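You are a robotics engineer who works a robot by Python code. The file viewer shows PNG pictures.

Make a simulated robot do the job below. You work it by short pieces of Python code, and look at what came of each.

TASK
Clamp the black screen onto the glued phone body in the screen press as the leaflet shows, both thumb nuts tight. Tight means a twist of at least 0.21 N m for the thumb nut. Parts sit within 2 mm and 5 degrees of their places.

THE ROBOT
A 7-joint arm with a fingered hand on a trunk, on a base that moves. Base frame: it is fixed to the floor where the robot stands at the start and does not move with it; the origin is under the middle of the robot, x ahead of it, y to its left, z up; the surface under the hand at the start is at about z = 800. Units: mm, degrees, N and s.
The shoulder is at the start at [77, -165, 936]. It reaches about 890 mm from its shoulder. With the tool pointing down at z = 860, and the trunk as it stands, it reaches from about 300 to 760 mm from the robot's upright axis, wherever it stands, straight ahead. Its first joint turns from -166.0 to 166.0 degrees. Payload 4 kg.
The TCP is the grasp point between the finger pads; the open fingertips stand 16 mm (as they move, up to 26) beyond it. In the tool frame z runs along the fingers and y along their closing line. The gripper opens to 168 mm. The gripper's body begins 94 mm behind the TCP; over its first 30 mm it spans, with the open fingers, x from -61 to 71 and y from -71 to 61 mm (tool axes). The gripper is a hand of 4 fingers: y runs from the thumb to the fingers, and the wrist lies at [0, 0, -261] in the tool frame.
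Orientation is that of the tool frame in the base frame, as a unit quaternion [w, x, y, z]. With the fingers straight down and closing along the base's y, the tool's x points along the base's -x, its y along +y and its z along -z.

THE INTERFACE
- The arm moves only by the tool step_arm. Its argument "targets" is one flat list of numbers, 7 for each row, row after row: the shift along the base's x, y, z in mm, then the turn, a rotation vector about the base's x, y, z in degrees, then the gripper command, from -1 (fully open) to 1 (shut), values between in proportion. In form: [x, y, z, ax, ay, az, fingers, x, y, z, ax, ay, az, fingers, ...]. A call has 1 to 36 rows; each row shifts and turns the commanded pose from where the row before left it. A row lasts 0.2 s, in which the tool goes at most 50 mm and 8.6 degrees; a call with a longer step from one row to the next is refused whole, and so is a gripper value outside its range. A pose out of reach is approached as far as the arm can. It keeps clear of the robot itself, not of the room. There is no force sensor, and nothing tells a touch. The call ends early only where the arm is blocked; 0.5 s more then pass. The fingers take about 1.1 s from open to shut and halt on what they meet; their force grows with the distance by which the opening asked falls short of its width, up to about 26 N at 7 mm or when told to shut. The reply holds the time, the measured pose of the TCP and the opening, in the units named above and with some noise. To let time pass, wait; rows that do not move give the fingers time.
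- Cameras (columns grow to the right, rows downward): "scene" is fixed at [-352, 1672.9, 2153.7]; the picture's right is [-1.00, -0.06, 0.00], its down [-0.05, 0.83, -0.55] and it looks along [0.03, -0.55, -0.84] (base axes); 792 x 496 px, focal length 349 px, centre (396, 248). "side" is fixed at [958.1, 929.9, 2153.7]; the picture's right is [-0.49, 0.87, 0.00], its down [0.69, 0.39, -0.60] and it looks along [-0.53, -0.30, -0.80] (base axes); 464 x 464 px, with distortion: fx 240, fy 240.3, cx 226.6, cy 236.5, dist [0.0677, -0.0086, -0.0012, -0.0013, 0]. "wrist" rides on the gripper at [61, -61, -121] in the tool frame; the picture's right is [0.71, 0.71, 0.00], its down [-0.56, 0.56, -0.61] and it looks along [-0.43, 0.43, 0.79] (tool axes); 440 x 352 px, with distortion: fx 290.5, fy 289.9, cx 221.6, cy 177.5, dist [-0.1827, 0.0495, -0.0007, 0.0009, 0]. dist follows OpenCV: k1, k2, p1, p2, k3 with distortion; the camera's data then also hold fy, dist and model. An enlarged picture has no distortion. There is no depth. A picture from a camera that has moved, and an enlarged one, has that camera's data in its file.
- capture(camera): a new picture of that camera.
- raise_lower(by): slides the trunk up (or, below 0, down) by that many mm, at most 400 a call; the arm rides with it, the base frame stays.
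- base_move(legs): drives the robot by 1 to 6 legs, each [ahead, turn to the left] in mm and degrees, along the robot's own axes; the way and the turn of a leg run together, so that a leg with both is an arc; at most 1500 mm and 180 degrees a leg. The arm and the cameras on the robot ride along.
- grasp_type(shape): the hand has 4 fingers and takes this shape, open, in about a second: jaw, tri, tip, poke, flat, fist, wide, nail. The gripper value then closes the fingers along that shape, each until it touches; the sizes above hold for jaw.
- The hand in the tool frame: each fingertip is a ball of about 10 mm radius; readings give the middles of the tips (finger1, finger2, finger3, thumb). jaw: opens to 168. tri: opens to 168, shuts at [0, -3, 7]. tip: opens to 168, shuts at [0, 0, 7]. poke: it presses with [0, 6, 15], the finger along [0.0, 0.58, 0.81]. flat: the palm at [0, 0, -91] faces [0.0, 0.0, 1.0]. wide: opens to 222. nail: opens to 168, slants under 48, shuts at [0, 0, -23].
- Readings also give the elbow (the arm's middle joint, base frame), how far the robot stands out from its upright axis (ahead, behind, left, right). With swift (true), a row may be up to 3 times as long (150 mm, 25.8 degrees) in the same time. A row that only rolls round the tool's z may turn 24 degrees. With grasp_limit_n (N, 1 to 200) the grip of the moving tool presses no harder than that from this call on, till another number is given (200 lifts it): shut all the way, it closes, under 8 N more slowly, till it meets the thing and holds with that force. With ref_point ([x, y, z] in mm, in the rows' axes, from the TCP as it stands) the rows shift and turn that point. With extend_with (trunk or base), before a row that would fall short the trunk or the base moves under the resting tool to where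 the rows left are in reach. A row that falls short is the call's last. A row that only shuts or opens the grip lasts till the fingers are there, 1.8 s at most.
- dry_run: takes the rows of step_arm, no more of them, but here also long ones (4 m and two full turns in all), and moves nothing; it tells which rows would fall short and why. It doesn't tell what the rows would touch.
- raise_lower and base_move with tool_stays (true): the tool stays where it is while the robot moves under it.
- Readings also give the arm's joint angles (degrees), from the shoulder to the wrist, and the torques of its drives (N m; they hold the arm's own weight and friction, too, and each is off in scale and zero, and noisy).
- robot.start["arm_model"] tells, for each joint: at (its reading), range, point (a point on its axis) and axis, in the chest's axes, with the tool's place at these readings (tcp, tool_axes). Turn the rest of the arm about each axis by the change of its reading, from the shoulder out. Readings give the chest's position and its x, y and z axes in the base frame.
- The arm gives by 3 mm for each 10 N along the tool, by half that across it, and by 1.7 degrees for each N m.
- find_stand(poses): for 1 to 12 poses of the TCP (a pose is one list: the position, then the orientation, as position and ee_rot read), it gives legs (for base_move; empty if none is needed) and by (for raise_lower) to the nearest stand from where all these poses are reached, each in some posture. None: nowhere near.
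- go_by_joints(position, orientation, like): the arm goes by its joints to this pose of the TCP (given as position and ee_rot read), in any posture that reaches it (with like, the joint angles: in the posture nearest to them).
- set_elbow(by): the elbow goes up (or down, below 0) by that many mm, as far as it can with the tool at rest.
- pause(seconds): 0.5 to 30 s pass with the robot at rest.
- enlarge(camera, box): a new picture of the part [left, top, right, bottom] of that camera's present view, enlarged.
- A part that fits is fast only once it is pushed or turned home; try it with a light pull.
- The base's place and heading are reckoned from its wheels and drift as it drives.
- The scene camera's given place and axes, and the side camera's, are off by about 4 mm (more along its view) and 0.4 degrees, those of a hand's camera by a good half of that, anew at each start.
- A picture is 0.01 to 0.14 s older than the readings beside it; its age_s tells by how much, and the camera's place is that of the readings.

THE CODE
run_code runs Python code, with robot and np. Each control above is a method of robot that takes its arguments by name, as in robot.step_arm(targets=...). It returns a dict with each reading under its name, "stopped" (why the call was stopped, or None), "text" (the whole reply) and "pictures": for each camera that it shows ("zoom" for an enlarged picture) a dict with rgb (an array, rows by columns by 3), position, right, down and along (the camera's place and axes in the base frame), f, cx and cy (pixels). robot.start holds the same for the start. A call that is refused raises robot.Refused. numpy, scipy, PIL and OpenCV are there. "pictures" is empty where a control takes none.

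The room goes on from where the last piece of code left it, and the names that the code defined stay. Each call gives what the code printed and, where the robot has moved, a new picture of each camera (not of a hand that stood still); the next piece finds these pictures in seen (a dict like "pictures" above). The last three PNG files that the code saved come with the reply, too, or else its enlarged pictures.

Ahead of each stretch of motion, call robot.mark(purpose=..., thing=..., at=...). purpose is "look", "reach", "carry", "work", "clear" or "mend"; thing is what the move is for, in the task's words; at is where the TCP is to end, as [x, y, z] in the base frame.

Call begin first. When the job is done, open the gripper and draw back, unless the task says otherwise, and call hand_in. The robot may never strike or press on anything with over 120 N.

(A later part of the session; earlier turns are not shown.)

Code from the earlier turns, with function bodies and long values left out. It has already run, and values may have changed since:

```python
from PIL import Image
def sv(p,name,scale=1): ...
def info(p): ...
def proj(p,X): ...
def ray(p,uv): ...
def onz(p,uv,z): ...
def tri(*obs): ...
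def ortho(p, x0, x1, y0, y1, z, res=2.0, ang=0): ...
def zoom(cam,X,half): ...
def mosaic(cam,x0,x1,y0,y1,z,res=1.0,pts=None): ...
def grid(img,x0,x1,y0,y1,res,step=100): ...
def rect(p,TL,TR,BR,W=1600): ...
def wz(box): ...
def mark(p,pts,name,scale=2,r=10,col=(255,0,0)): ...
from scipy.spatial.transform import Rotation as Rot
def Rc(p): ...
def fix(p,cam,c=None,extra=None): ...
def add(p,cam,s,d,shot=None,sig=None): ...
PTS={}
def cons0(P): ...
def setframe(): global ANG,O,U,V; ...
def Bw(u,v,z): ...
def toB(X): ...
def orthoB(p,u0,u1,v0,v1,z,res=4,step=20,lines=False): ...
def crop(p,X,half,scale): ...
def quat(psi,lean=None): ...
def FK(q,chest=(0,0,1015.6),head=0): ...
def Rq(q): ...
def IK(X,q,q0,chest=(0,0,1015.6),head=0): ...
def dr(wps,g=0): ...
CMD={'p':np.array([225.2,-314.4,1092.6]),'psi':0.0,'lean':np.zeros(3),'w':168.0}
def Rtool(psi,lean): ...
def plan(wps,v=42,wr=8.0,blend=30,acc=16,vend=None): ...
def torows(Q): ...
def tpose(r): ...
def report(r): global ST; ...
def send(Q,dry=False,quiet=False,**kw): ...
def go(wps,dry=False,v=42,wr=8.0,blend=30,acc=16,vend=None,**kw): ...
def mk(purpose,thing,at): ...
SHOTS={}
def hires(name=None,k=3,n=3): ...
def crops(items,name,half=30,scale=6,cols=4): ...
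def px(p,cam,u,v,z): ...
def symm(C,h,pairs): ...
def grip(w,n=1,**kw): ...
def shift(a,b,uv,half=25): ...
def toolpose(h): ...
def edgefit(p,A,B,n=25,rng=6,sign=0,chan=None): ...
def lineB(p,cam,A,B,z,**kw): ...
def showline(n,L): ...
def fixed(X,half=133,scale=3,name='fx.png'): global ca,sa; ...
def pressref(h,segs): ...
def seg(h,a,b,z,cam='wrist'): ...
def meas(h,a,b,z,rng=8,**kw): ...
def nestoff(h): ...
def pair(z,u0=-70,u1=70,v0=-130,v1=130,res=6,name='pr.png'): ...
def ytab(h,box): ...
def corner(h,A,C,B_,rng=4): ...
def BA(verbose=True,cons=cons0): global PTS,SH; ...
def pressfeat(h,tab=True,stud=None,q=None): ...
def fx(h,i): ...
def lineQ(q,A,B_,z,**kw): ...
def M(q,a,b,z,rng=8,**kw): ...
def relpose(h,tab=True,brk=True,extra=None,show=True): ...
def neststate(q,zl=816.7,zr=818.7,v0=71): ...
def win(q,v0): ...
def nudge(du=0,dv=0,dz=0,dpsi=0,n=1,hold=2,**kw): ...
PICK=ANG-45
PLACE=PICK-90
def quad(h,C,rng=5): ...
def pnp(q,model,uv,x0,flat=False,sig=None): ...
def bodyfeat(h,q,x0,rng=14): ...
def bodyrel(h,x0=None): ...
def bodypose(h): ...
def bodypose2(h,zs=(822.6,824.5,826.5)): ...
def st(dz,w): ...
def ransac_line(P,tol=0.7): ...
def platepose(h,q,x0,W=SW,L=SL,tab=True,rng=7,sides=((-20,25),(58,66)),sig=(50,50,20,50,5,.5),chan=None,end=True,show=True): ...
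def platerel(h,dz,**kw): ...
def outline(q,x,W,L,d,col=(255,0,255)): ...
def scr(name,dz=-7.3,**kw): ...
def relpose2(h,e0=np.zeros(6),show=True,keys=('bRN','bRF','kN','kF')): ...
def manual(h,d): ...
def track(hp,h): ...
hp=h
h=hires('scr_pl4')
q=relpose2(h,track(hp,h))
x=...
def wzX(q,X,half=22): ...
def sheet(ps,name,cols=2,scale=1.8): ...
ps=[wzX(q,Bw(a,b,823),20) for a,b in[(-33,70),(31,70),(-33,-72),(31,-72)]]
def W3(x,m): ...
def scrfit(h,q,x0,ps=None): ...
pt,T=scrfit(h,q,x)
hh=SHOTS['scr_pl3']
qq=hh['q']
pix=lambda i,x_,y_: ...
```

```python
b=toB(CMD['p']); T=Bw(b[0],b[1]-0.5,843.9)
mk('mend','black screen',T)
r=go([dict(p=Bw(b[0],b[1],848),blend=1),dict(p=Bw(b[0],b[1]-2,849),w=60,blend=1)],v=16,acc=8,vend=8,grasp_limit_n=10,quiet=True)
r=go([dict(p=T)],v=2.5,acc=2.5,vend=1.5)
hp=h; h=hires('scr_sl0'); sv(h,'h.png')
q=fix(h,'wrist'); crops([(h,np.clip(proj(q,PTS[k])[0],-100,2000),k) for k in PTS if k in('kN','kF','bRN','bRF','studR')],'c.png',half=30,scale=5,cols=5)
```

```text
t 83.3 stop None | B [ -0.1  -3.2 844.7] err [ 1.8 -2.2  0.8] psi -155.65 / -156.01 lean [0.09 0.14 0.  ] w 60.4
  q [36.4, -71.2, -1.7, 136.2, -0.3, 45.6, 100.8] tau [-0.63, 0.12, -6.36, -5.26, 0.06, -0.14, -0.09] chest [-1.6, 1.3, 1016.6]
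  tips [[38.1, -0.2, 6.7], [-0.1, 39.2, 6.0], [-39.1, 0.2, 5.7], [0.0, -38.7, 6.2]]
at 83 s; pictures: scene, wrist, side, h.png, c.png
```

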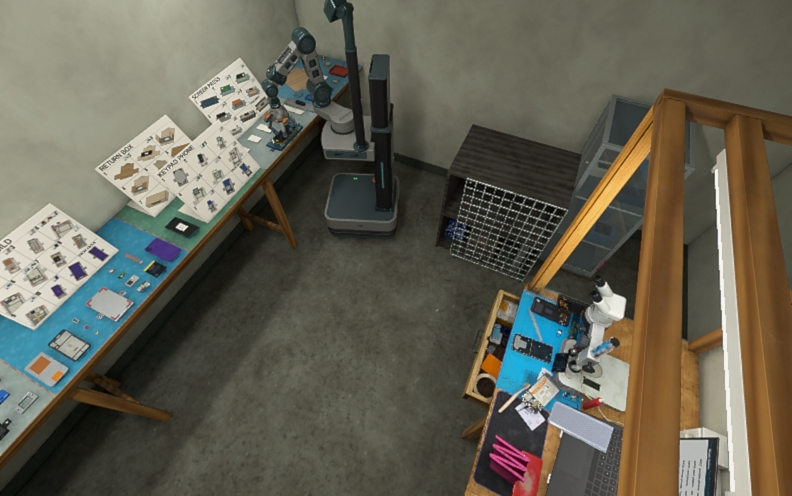

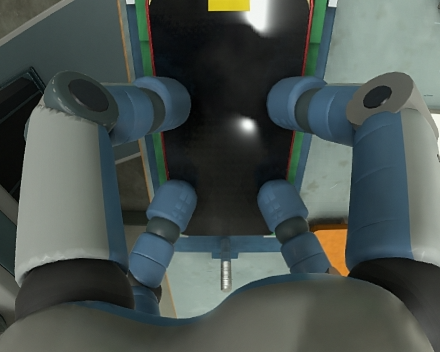

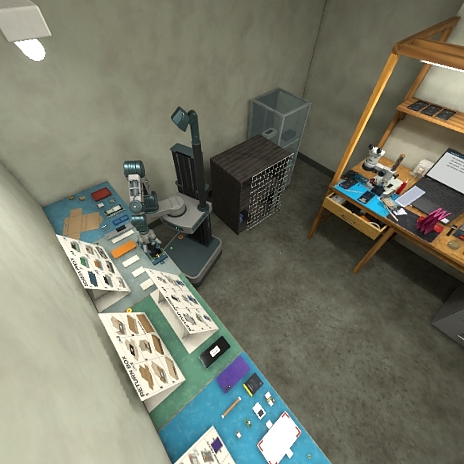

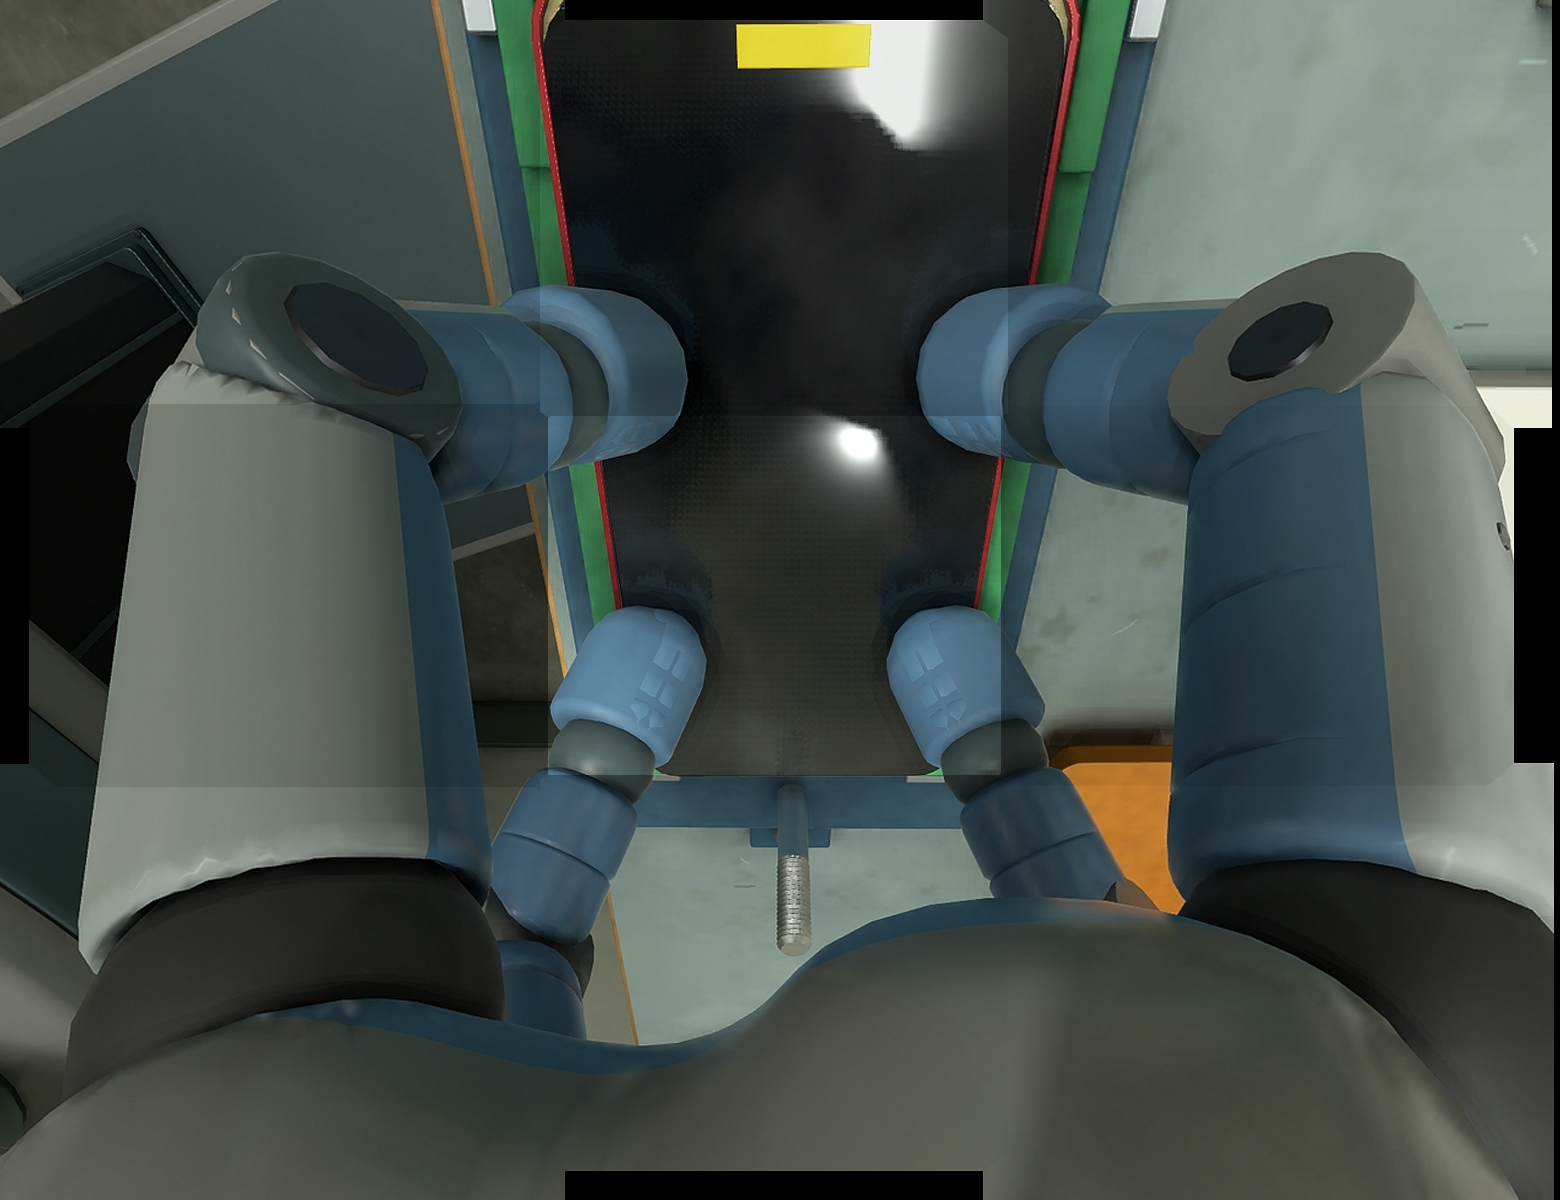

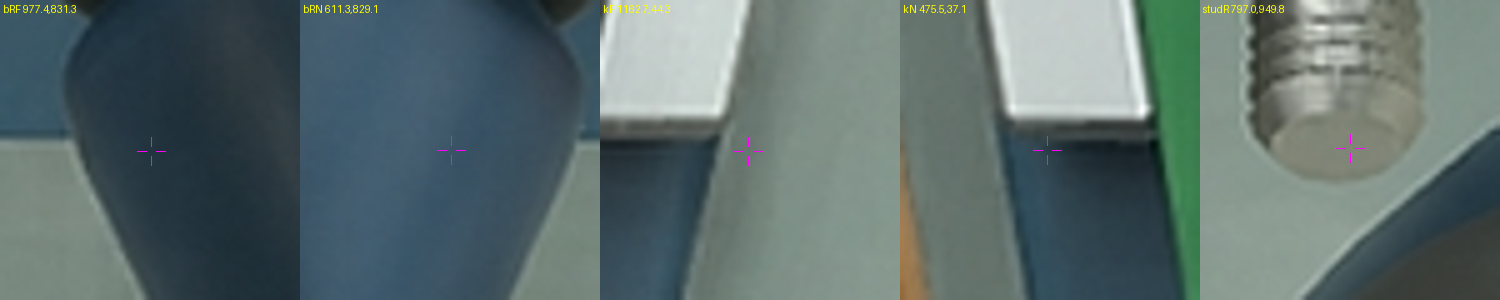

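```python
q0=SHOTS['scr_pl0']['q']; PTS['studR2']=onz(q0,(795.4,932.0),855.38); print(toB(PTS['studR2']))
def pose3(h,d0):
    e=manual(h,d0); q=fix(h,'wrist',None,e); d=dict(d0)
    a=proj(q,PTS['kN'])[0]; b=proj(q,PTS['kF'])[0]
    d['kN']=corner(h,a+[14,0],a,a+np.array([-7.5,-42])*min(1,(a[1]-3)/42),rng=3); d['kF']=corner(h,b+[-14,0],b,b+np.array([7,-42])*min(1,(b[1]-3)/42),rng=3)
    e=manual(h,d); h['e']=e; h['q']=fix(h,'wrist',None,e); h['tool']=toB(toolpose(h)[0]+e[:3]); h['feat']=d
    print('fix',e.round(2),'tool',h['tool'].round(2),'cmd',toB(h['cmd']['p']).round(2)); return h['q']
def tabpos(h,z=823.8):
    q=h['q']; pt=wzX(q,Bw(-1.5,69.5,z),28); c=ytab(pt,(0,0,440,352)); uv=proj(pt,[Bw(-10.5,72,z),Bw(7.5,72,z),Bw(7.5,67,z),Bw(-10.5,67,z)]); T=quad(pt,uv-uv.mean(0)+c,5)
    P=np.array([toB(onz(pt,t,z)) for t in T]); print('tab',P.mean(0).round(2),'size',np.linalg.norm(P[1]-P[0]).round(2),np.linalg.norm(P[2]-P[3]).round(2),'yaw',np.degrees(np.arctan2((P[1]+P[2]-P[0]-P[3])[1],36)).round(2)); return P.mean(0)
q=pose3(h,dict(kF=(1157.5,38.5),kN=(467.5,31.2),studR2=(794.3,949.3))); tabpos(h)
```

```text
[  0.31458545 -99.56175995 855.38      ]
fix [ 0.58 -0.99  0.   -0.04 -0.01 -0.03] tool [ -0.77  -2.42 842.71] cmd [ -1.93  -1.   843.9 ]
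tab [ -1.49  68.74 823.8 ] size 17.93 17.91 yaw 0.79
at 83 s; pictures: 694_zoom.png
```

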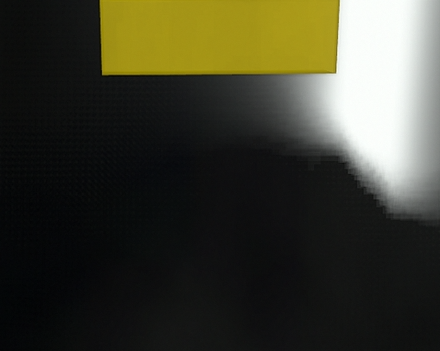

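```python
mk('mend','black screen',CMD['p']+2.2*V)
nudge(dv=2.2,n=3,hold=1)
hp=h; h=hires('scr_sl1'); sv(h,'h.png')
def track3(hp,h):
    return {k:np.array(uv)+shift(hp,h,(uv[0],max(uv[1],37)),half=22) for k,uv in hp['feat'].items()}
q=pose3(h,track3(hp,h)); tabpos(h)
```

```text
t 84.2 stop None | B [ -1.9  -1.5 844. ] err [ 0.1 -2.7  0.1] psi -155.76 / -156.01 lean [-0.11 -0.02 -0.  ] w 60.0
  q [35.8, -71.3, -1.6, 135.9, 0.1, 45.8, 101.2] tau [-0.65, -0.62, -6.5, -4.69, -0.09, -0.2, -0.02] chest [-1.5, 1.4, 1016.6]
  tips [[38.1, -0.2, 6.7], [-1.1, 38.8, 7.7], [-39.8, 0.0, 6.9], [0.0, -38.7, 6.2]]
fix [ 0.38  0.82  0.48 -0.11  0.04 -0.02] tool [ -0.67  -0.18 843.29] cmd [ -1.93   1.2  843.9 ]
tab [ -1.47  68.64 823.8 ] size 17.97 17.95 yaw 0.84
at 84 s; pictures: scene, wrist, side, h.png
```

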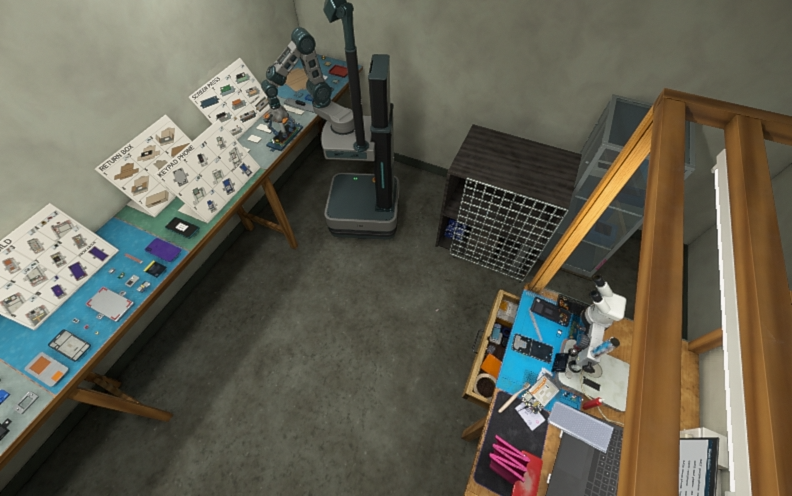

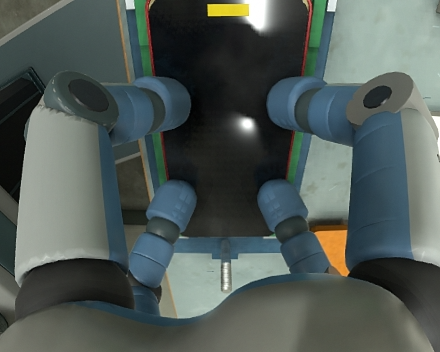

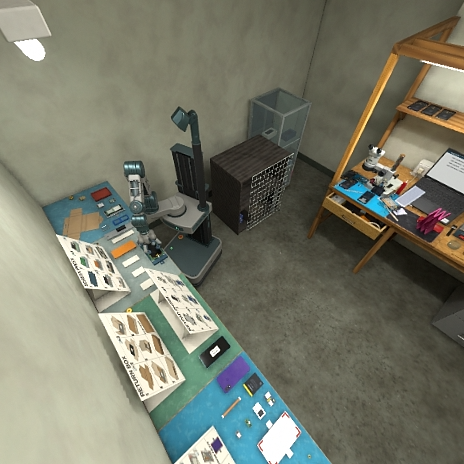

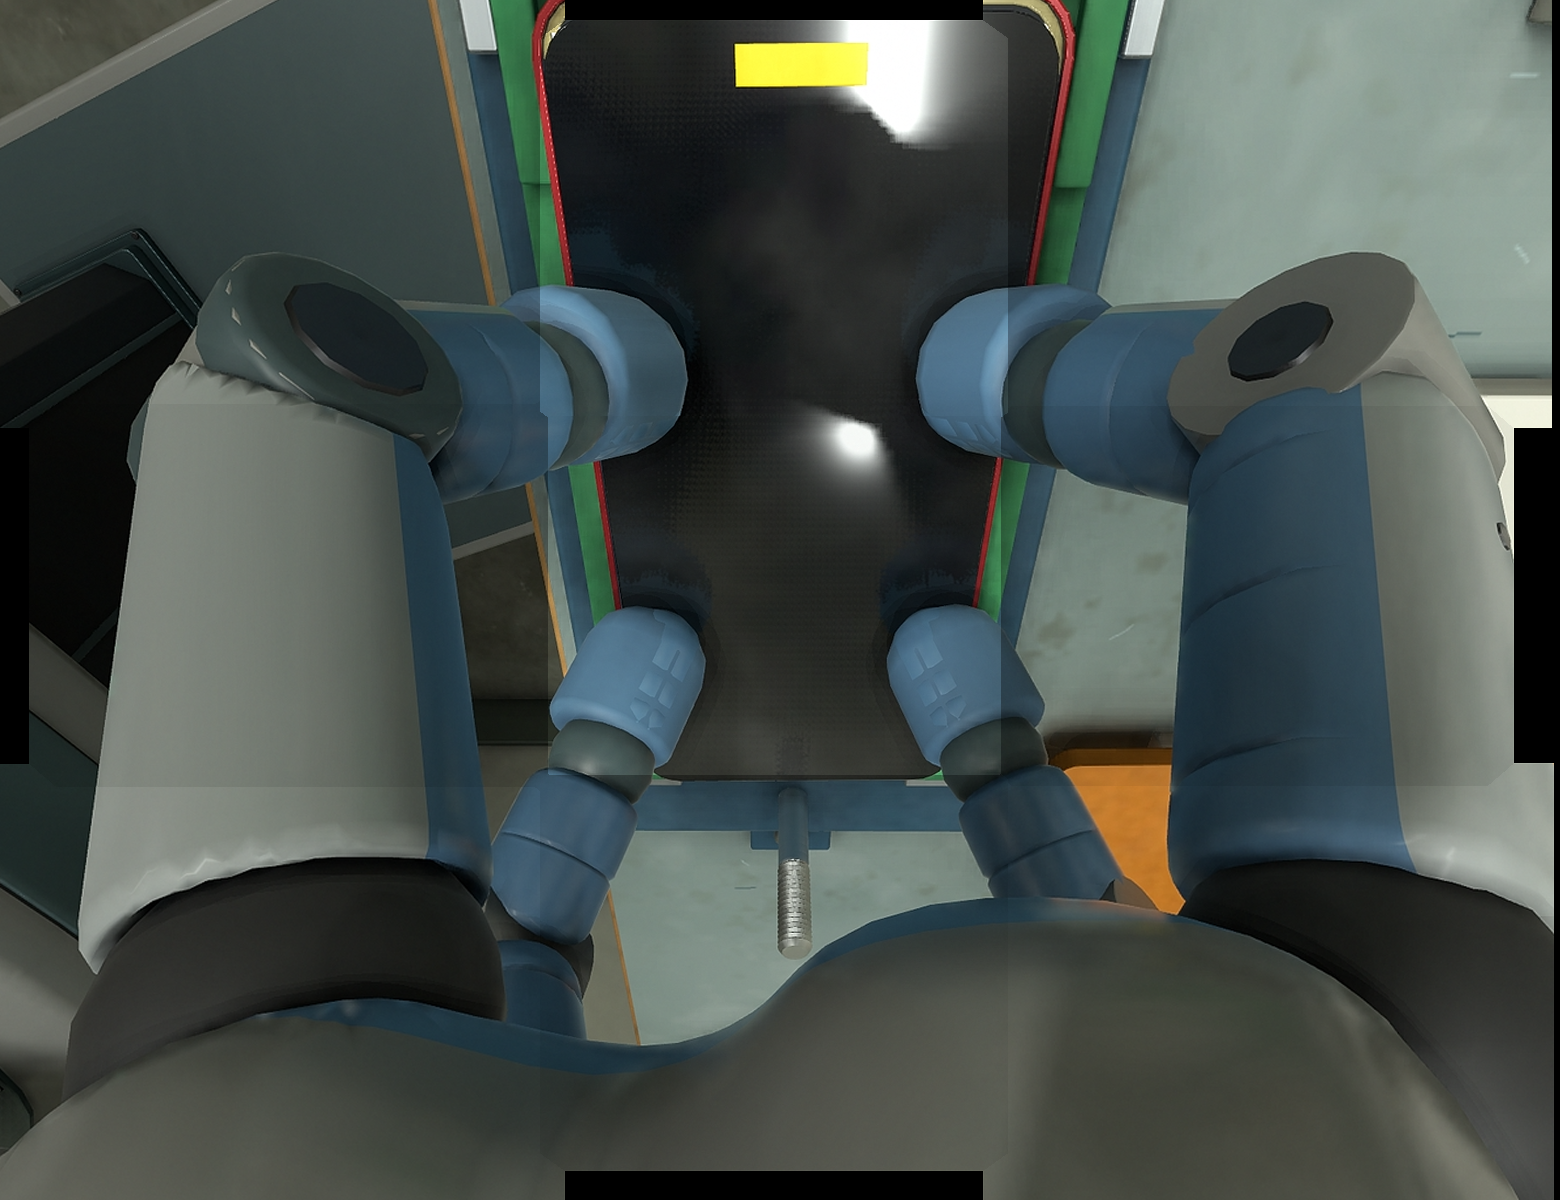

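```python
mk('mend','black screen',CMD['p']+2.0*V+[0,0,-1.6])
nudge(dz=-1.6,n=1,hold=1)
nudge(dv=2.0,n=3,hold=1)
hp=h; h=hires('scr_sl2'); sv(h,'h.png')
q=pose3(h,track3(hp,h)); tabpos(h)
```

```text
t 84.9 stop None | B [ -1.2   0.3 843.6] err [ 0.8 -0.9  1.3] psi -155.76 / -156.01 lean [-0.22 -0.05 -0.  ] w 60.5
  q [35.7, -71.3, -1.5, 136.0, 0.2, 45.6, 101.3] tau [-0.25, -0.13, -5.55, -4.05, -0.21, -0.28, -0.07] chest [-1.5, 1.3, 1016.6]
  tips [[38.1, -0.2, 6.7], [-0.3, 40.2, 7.7], [-39.3, -0.3, 5.5], [0.0, -38.7, 6.2]]
t 86.2 stop None | B [ -2.1   2.5 843.8] err [-0.2 -0.7  1.5] psi -155.76 / -156.01 lean [-0.22 -0.05 -0.  ] w 60.3
  q [35.4, -71.3, -1.3, 135.8, 0.2, 45.7, 101.5] tau [-0.71, 0.01, -5.7, -4.54, -0.16, -0.23, -0.07] chest [-1.6, 1.3, 1016.5]
  tips [[38.1, -0.2, 6.7], [-0.2, 38.8, 7.3], [-39.1, 0.3, 6.6], [-0.1, -40.4, 6.9]]
fix [-1.01 -1.51  0.43 -0.33  0.15 -0.12] tool [ -1.31   1.76 843.23] cmd [ -1.93   3.2  842.3 ]
tab [ -1.45  69.21 823.8 ] size 18.05 18.02 yaw 0.7
at 86 s; pictures: scene, wrist, side, h.png
```

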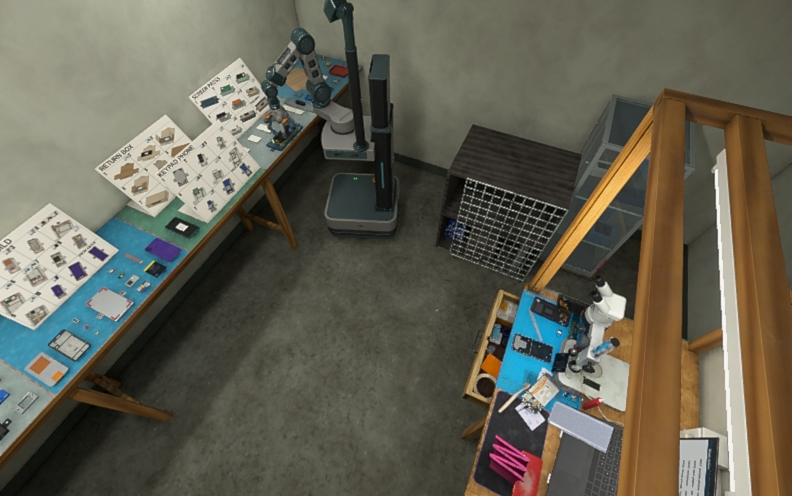

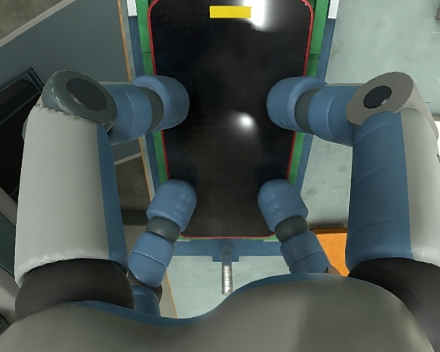

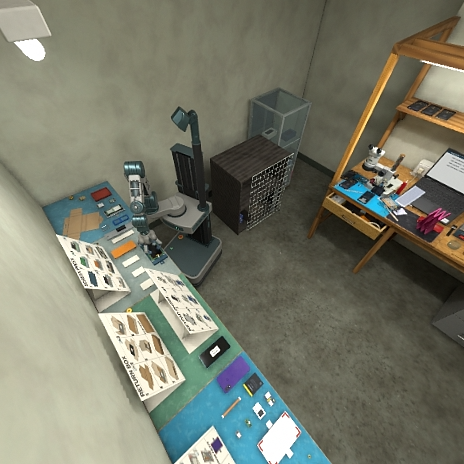

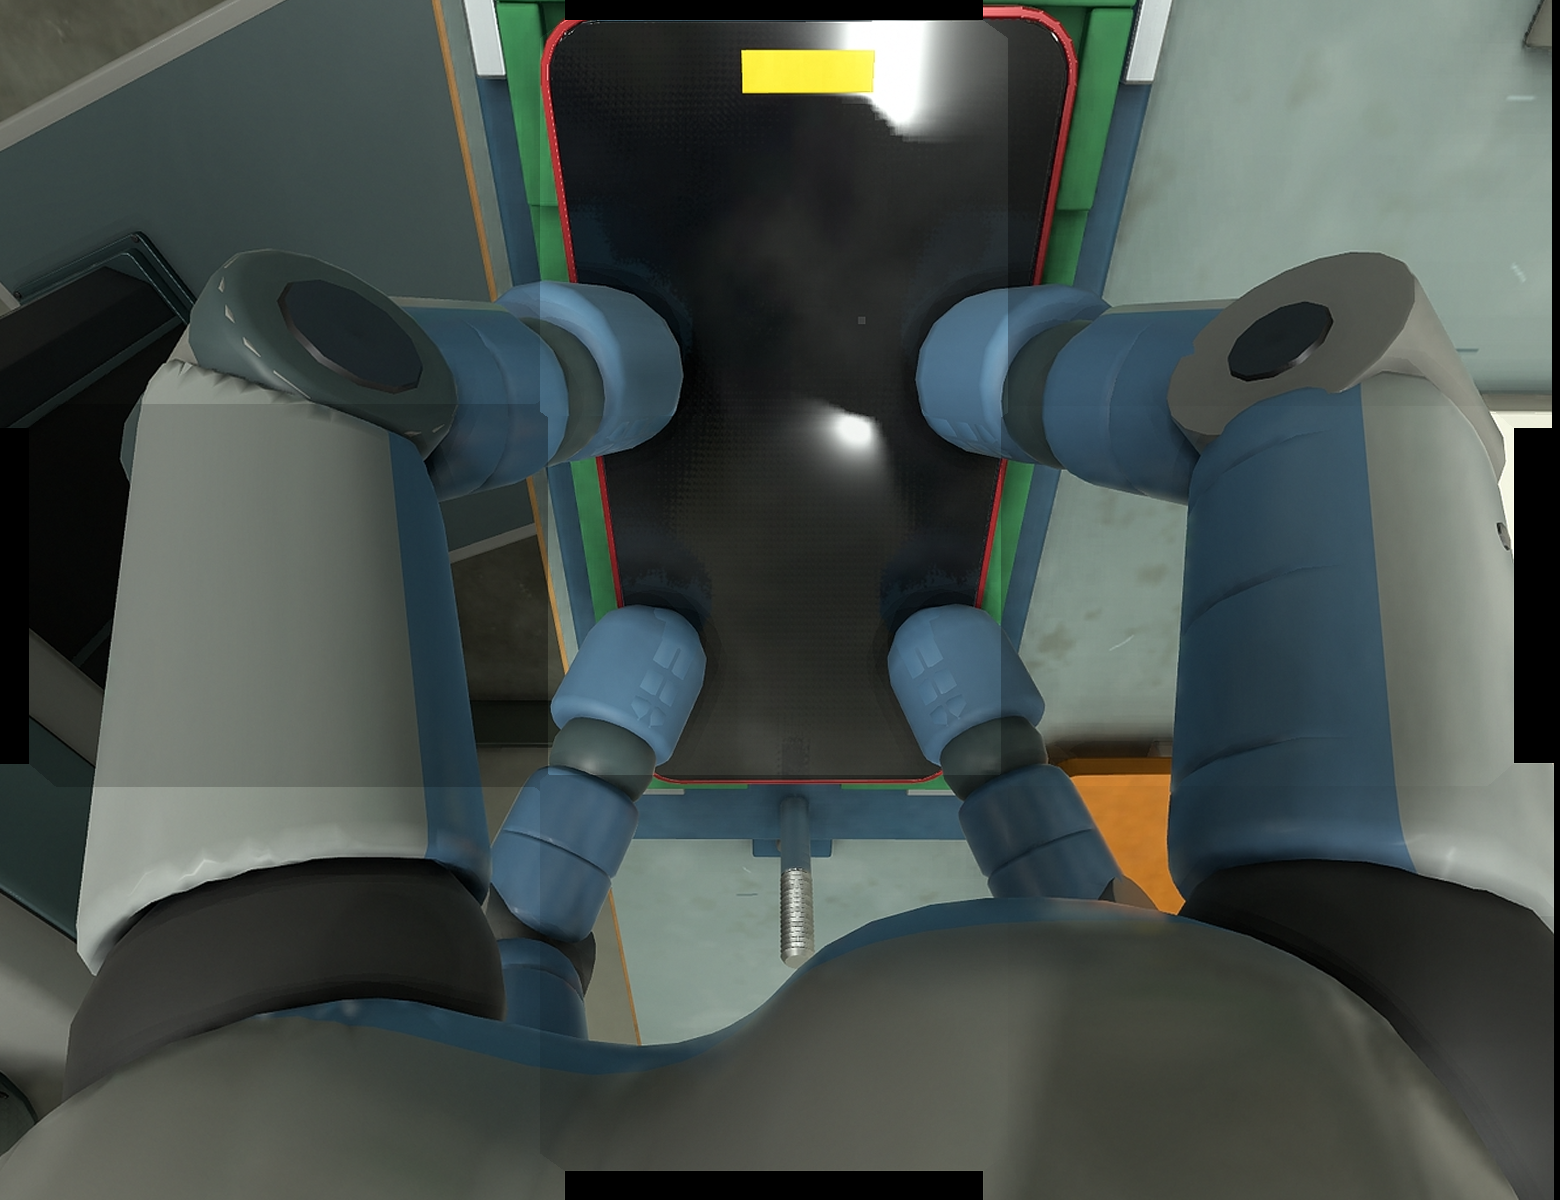

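```python
q=pose3(h,dict(kF=(1153,82),kN=(479,76),studR2=tuple(h['feat']['studR2']))); print(h['feat']); tabpos(h)
ps=[wzX(q,Bw(a,b,823),20) for a,b in[(-33,70),(31,70),(-20,-72),(20,-72)]]
sheet(ps,'c.png')
```

```text
fix [-0.31  0.62  1.4  -0.35  0.15 -0.06] tool [ -1.43   4.   844.2 ] cmd [ -1.93   3.2  842.3 ]
{'kF': array([1151.8673  ,   80.866776], dtype=float32), 'kN': array([479.90613,  75.12946], dtype=float32), 'studR2': (np.float64(797.98), np.float64(946.9699999999999))}
tab [ -1.52  71.26 823.8 ] size 18.17 18.15 yaw 0.58
at 86 s; pictures: c.png
```

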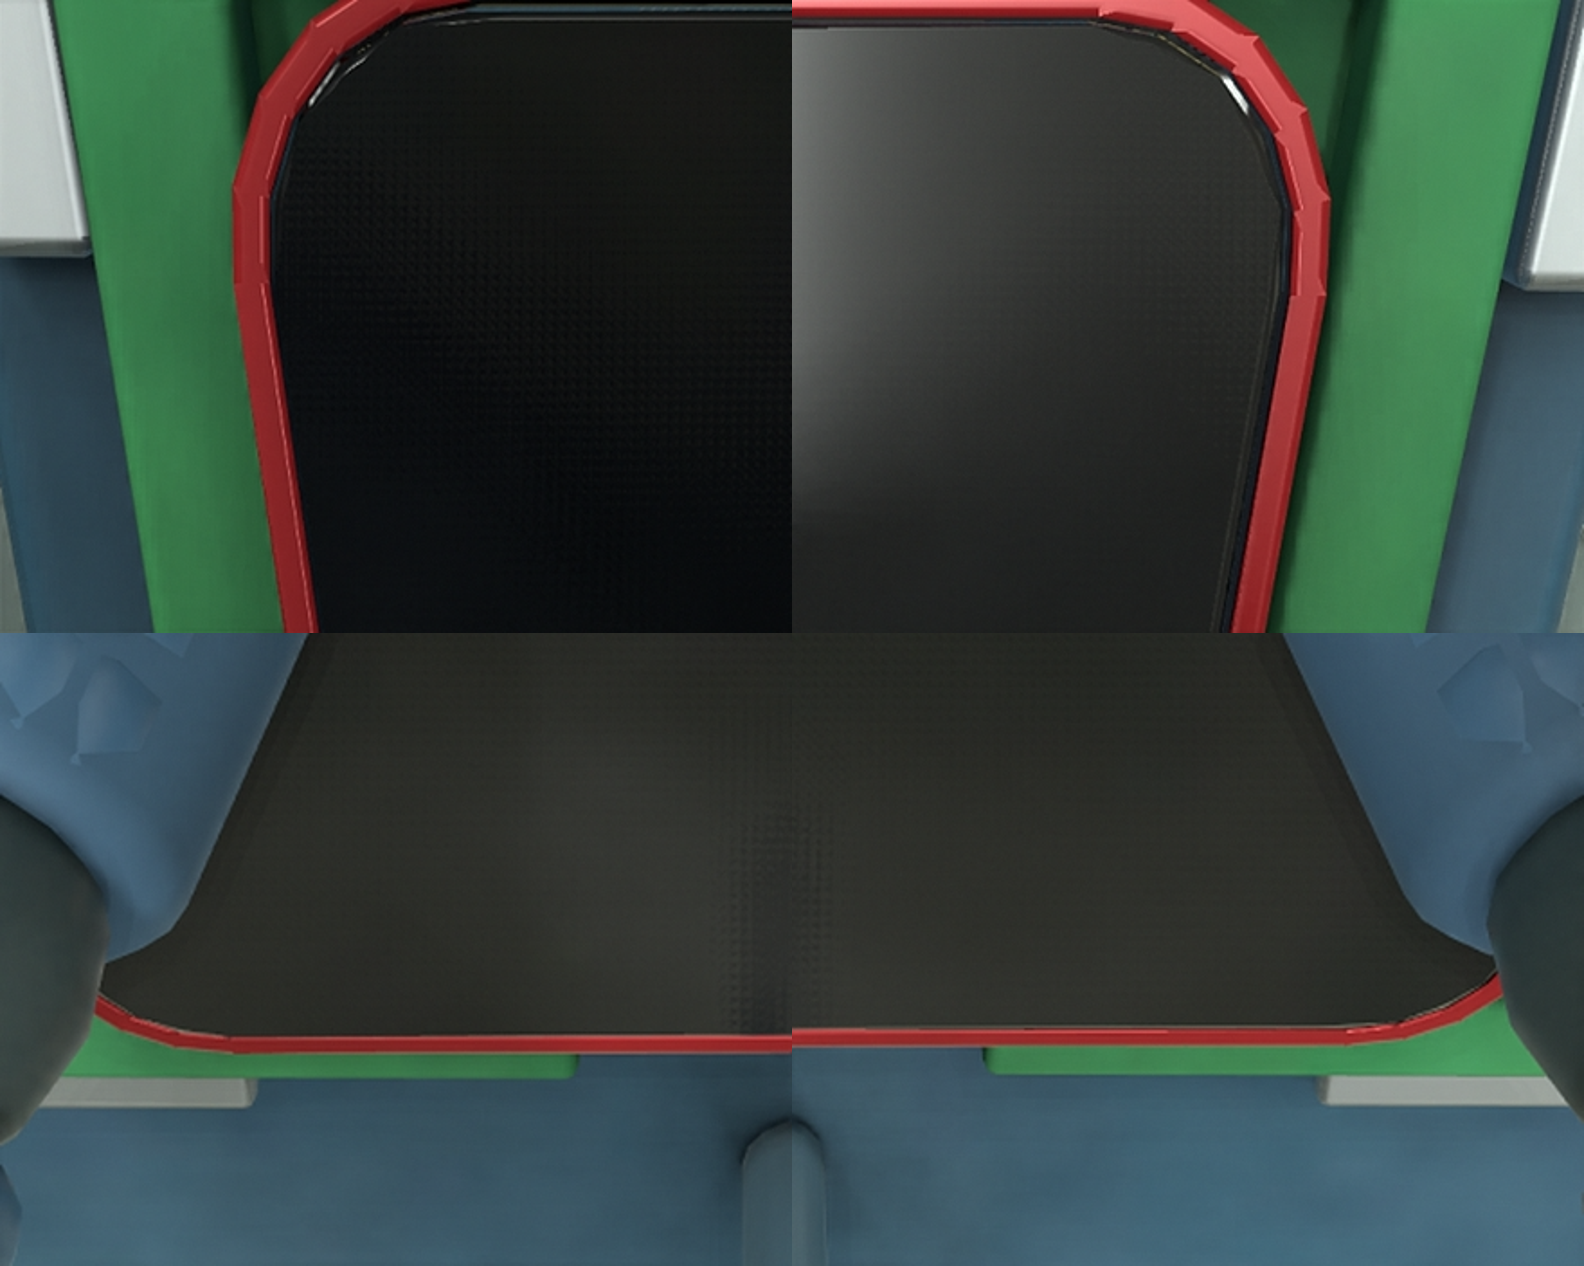

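```python
q=pose3(h,dict(kF=(1152,81),kN=(480,75),studR2=(797.3,960.5))); tabpos(h)
for p in ps: p.update({k:q[k] for k in('position','right','down','along')})
print('body outer at rim',[toB(onz(ps[i],pix(i,*uv),822.9)).round(2) for i,uv in[(0,(237,287)),(1,(1326,294)),(2,(600,1052)),(3,(1000,1047))]])
crops([(h,np.clip(proj(q,PTS[k])[0],-100,2000),k) for k in PTS if k in('kN','kF','studR2')],'c.png',half=30,scale=5,cols=5)
fixed(Bw(145,-116,813)); pair(813.8,55,235,-170,-60,res=5)
a=Image.open('pr.png'); o=Image.new('RGB',(a.width*2,a.height//2)); o.paste(a.crop((0,0,a.width,a.height//2)),(0,0)); o.paste(a.crop((0,a.height//2,a.width,a.height)),(a.width,0)); o.save('pr.png')
```

```text
fix [-0.55 -0.27 -0.32 -0.07  0.03 -0.05] tool [ -1.33   3.08 842.48] cmd [ -1.93   3.2  842.3 ]
tab [ -1.44  71.33 823.8 ] size 17.93 17.89 yaw 0.76
body outer at rim [array([-38.09,  69.11, 822.9 ]), array([ 35.61,  69.98, 822.9 ]), array([-10.37, -76.82, 822.9 ]), array([ 11.57, -76.67, 822.9 ])]
at 86 s; pictures: c.png, fx.png, pr.png
```

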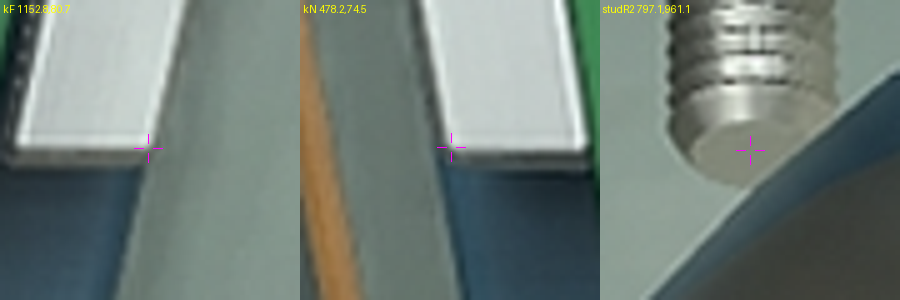

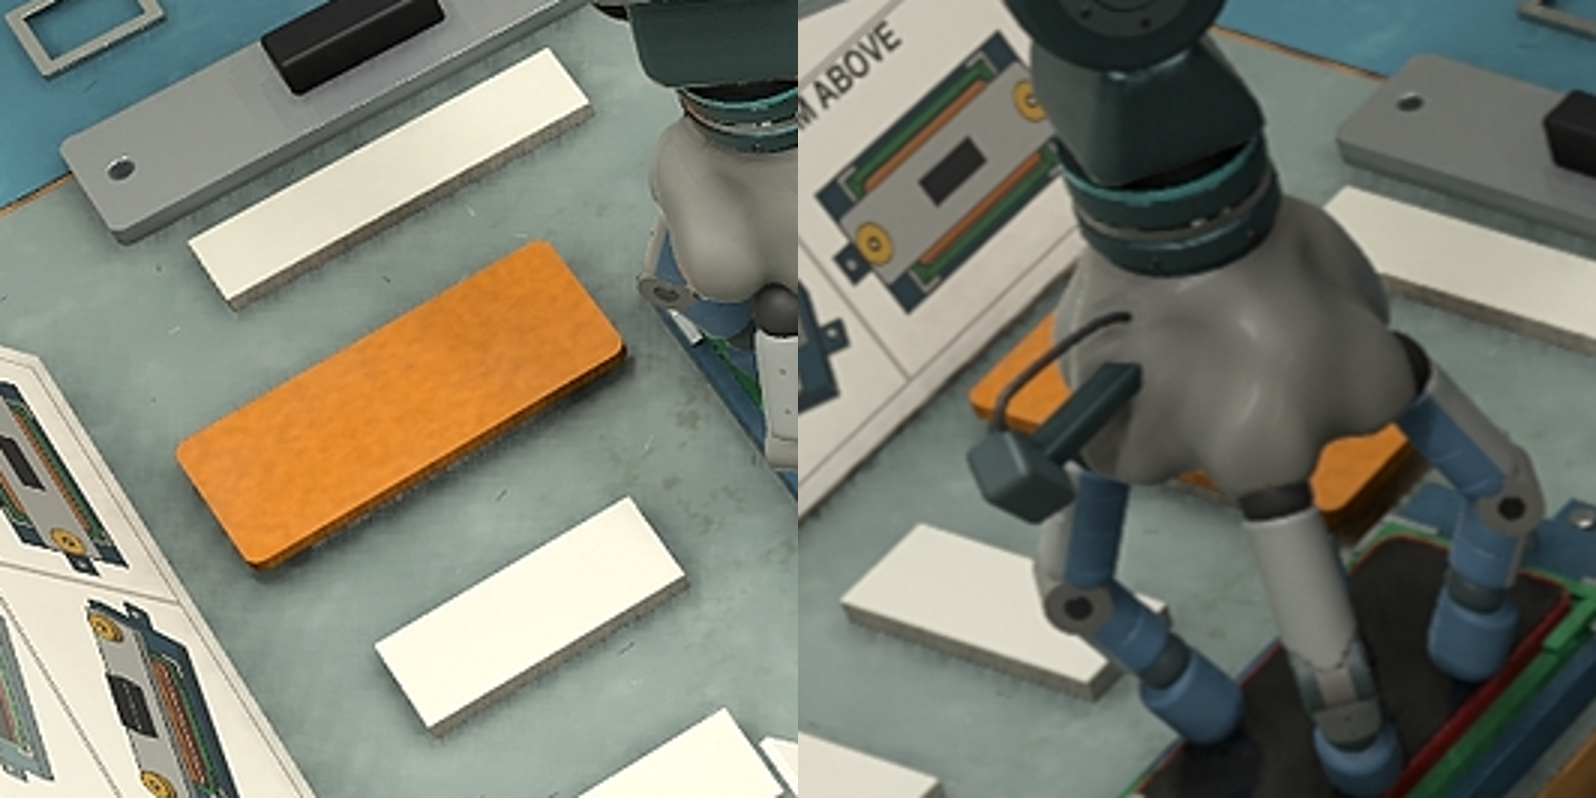

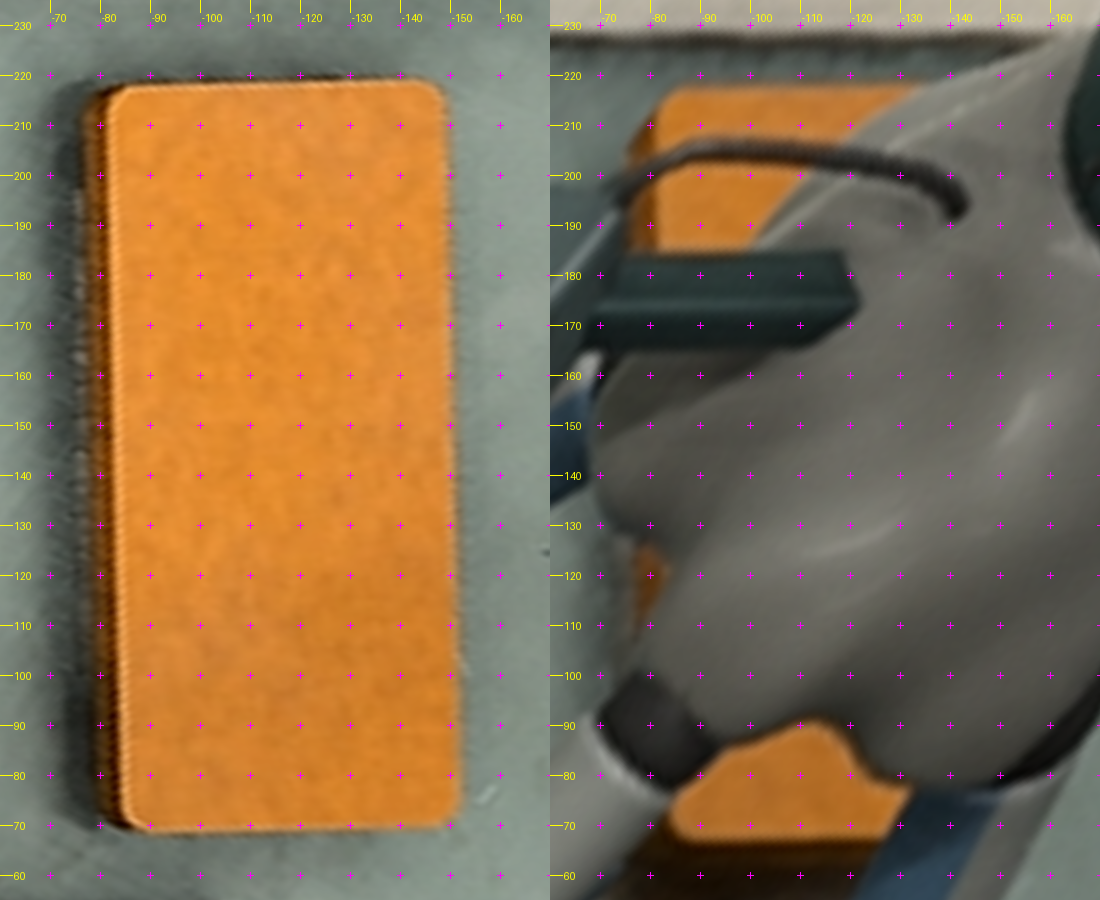

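```python
mk('clear','black screen',CMD['p']+[0,0,30])
nudge(dv=-1.1,n=2,hold=0,quiet=True)
b=toB(CMD['p']); T=Bw(144.2,-117,836)
go([dict(p=Bw(b[0],b[1],850))],v=6,acc=3,vend=6,quiet=True)
hS=hires('scr_done')
mk('reach','orange pad',Bw(144.2,-117,821))
r=go([dict(p=Bw(b[0]+8,b[1]-2,884),psi=PLACE+4,w=70,blend=25),dict(p=Bw(135,-110,884),psi=PICK-2,w=112,blend=30),dict(p=T,psi=PICK+1.0)],v=36,acc=12,vend=7)
h=hires('pad0'); sv(h,'h.png'); sv(hS,'c.png',.7)
```

```text
t 91.0 stop None | B [ 146.8 -119.1  834.9] err [ 2.6 -2.1 -1.1] psi -65.09 / -65.41 lean [-0.13  0.22  0.  ] w 110.9
  q [57.0, -61.7, 17.1, 114.1, 0.2, 49.1, -20.3] tau [0.16, -0.17, -11.34, -5.11, 0.1, 0.0, 0.0] chest [0.6, -0.1, 1017.1]
  tips [[64.8, 0.2, 7.7], [0.0, 65.9, 6.9], [-64.7, 0.0, 5.5], [-0.8, -66.3, 7.2]]
at 91 s; pictures: scene, wrist, side, h.png, c.png
```

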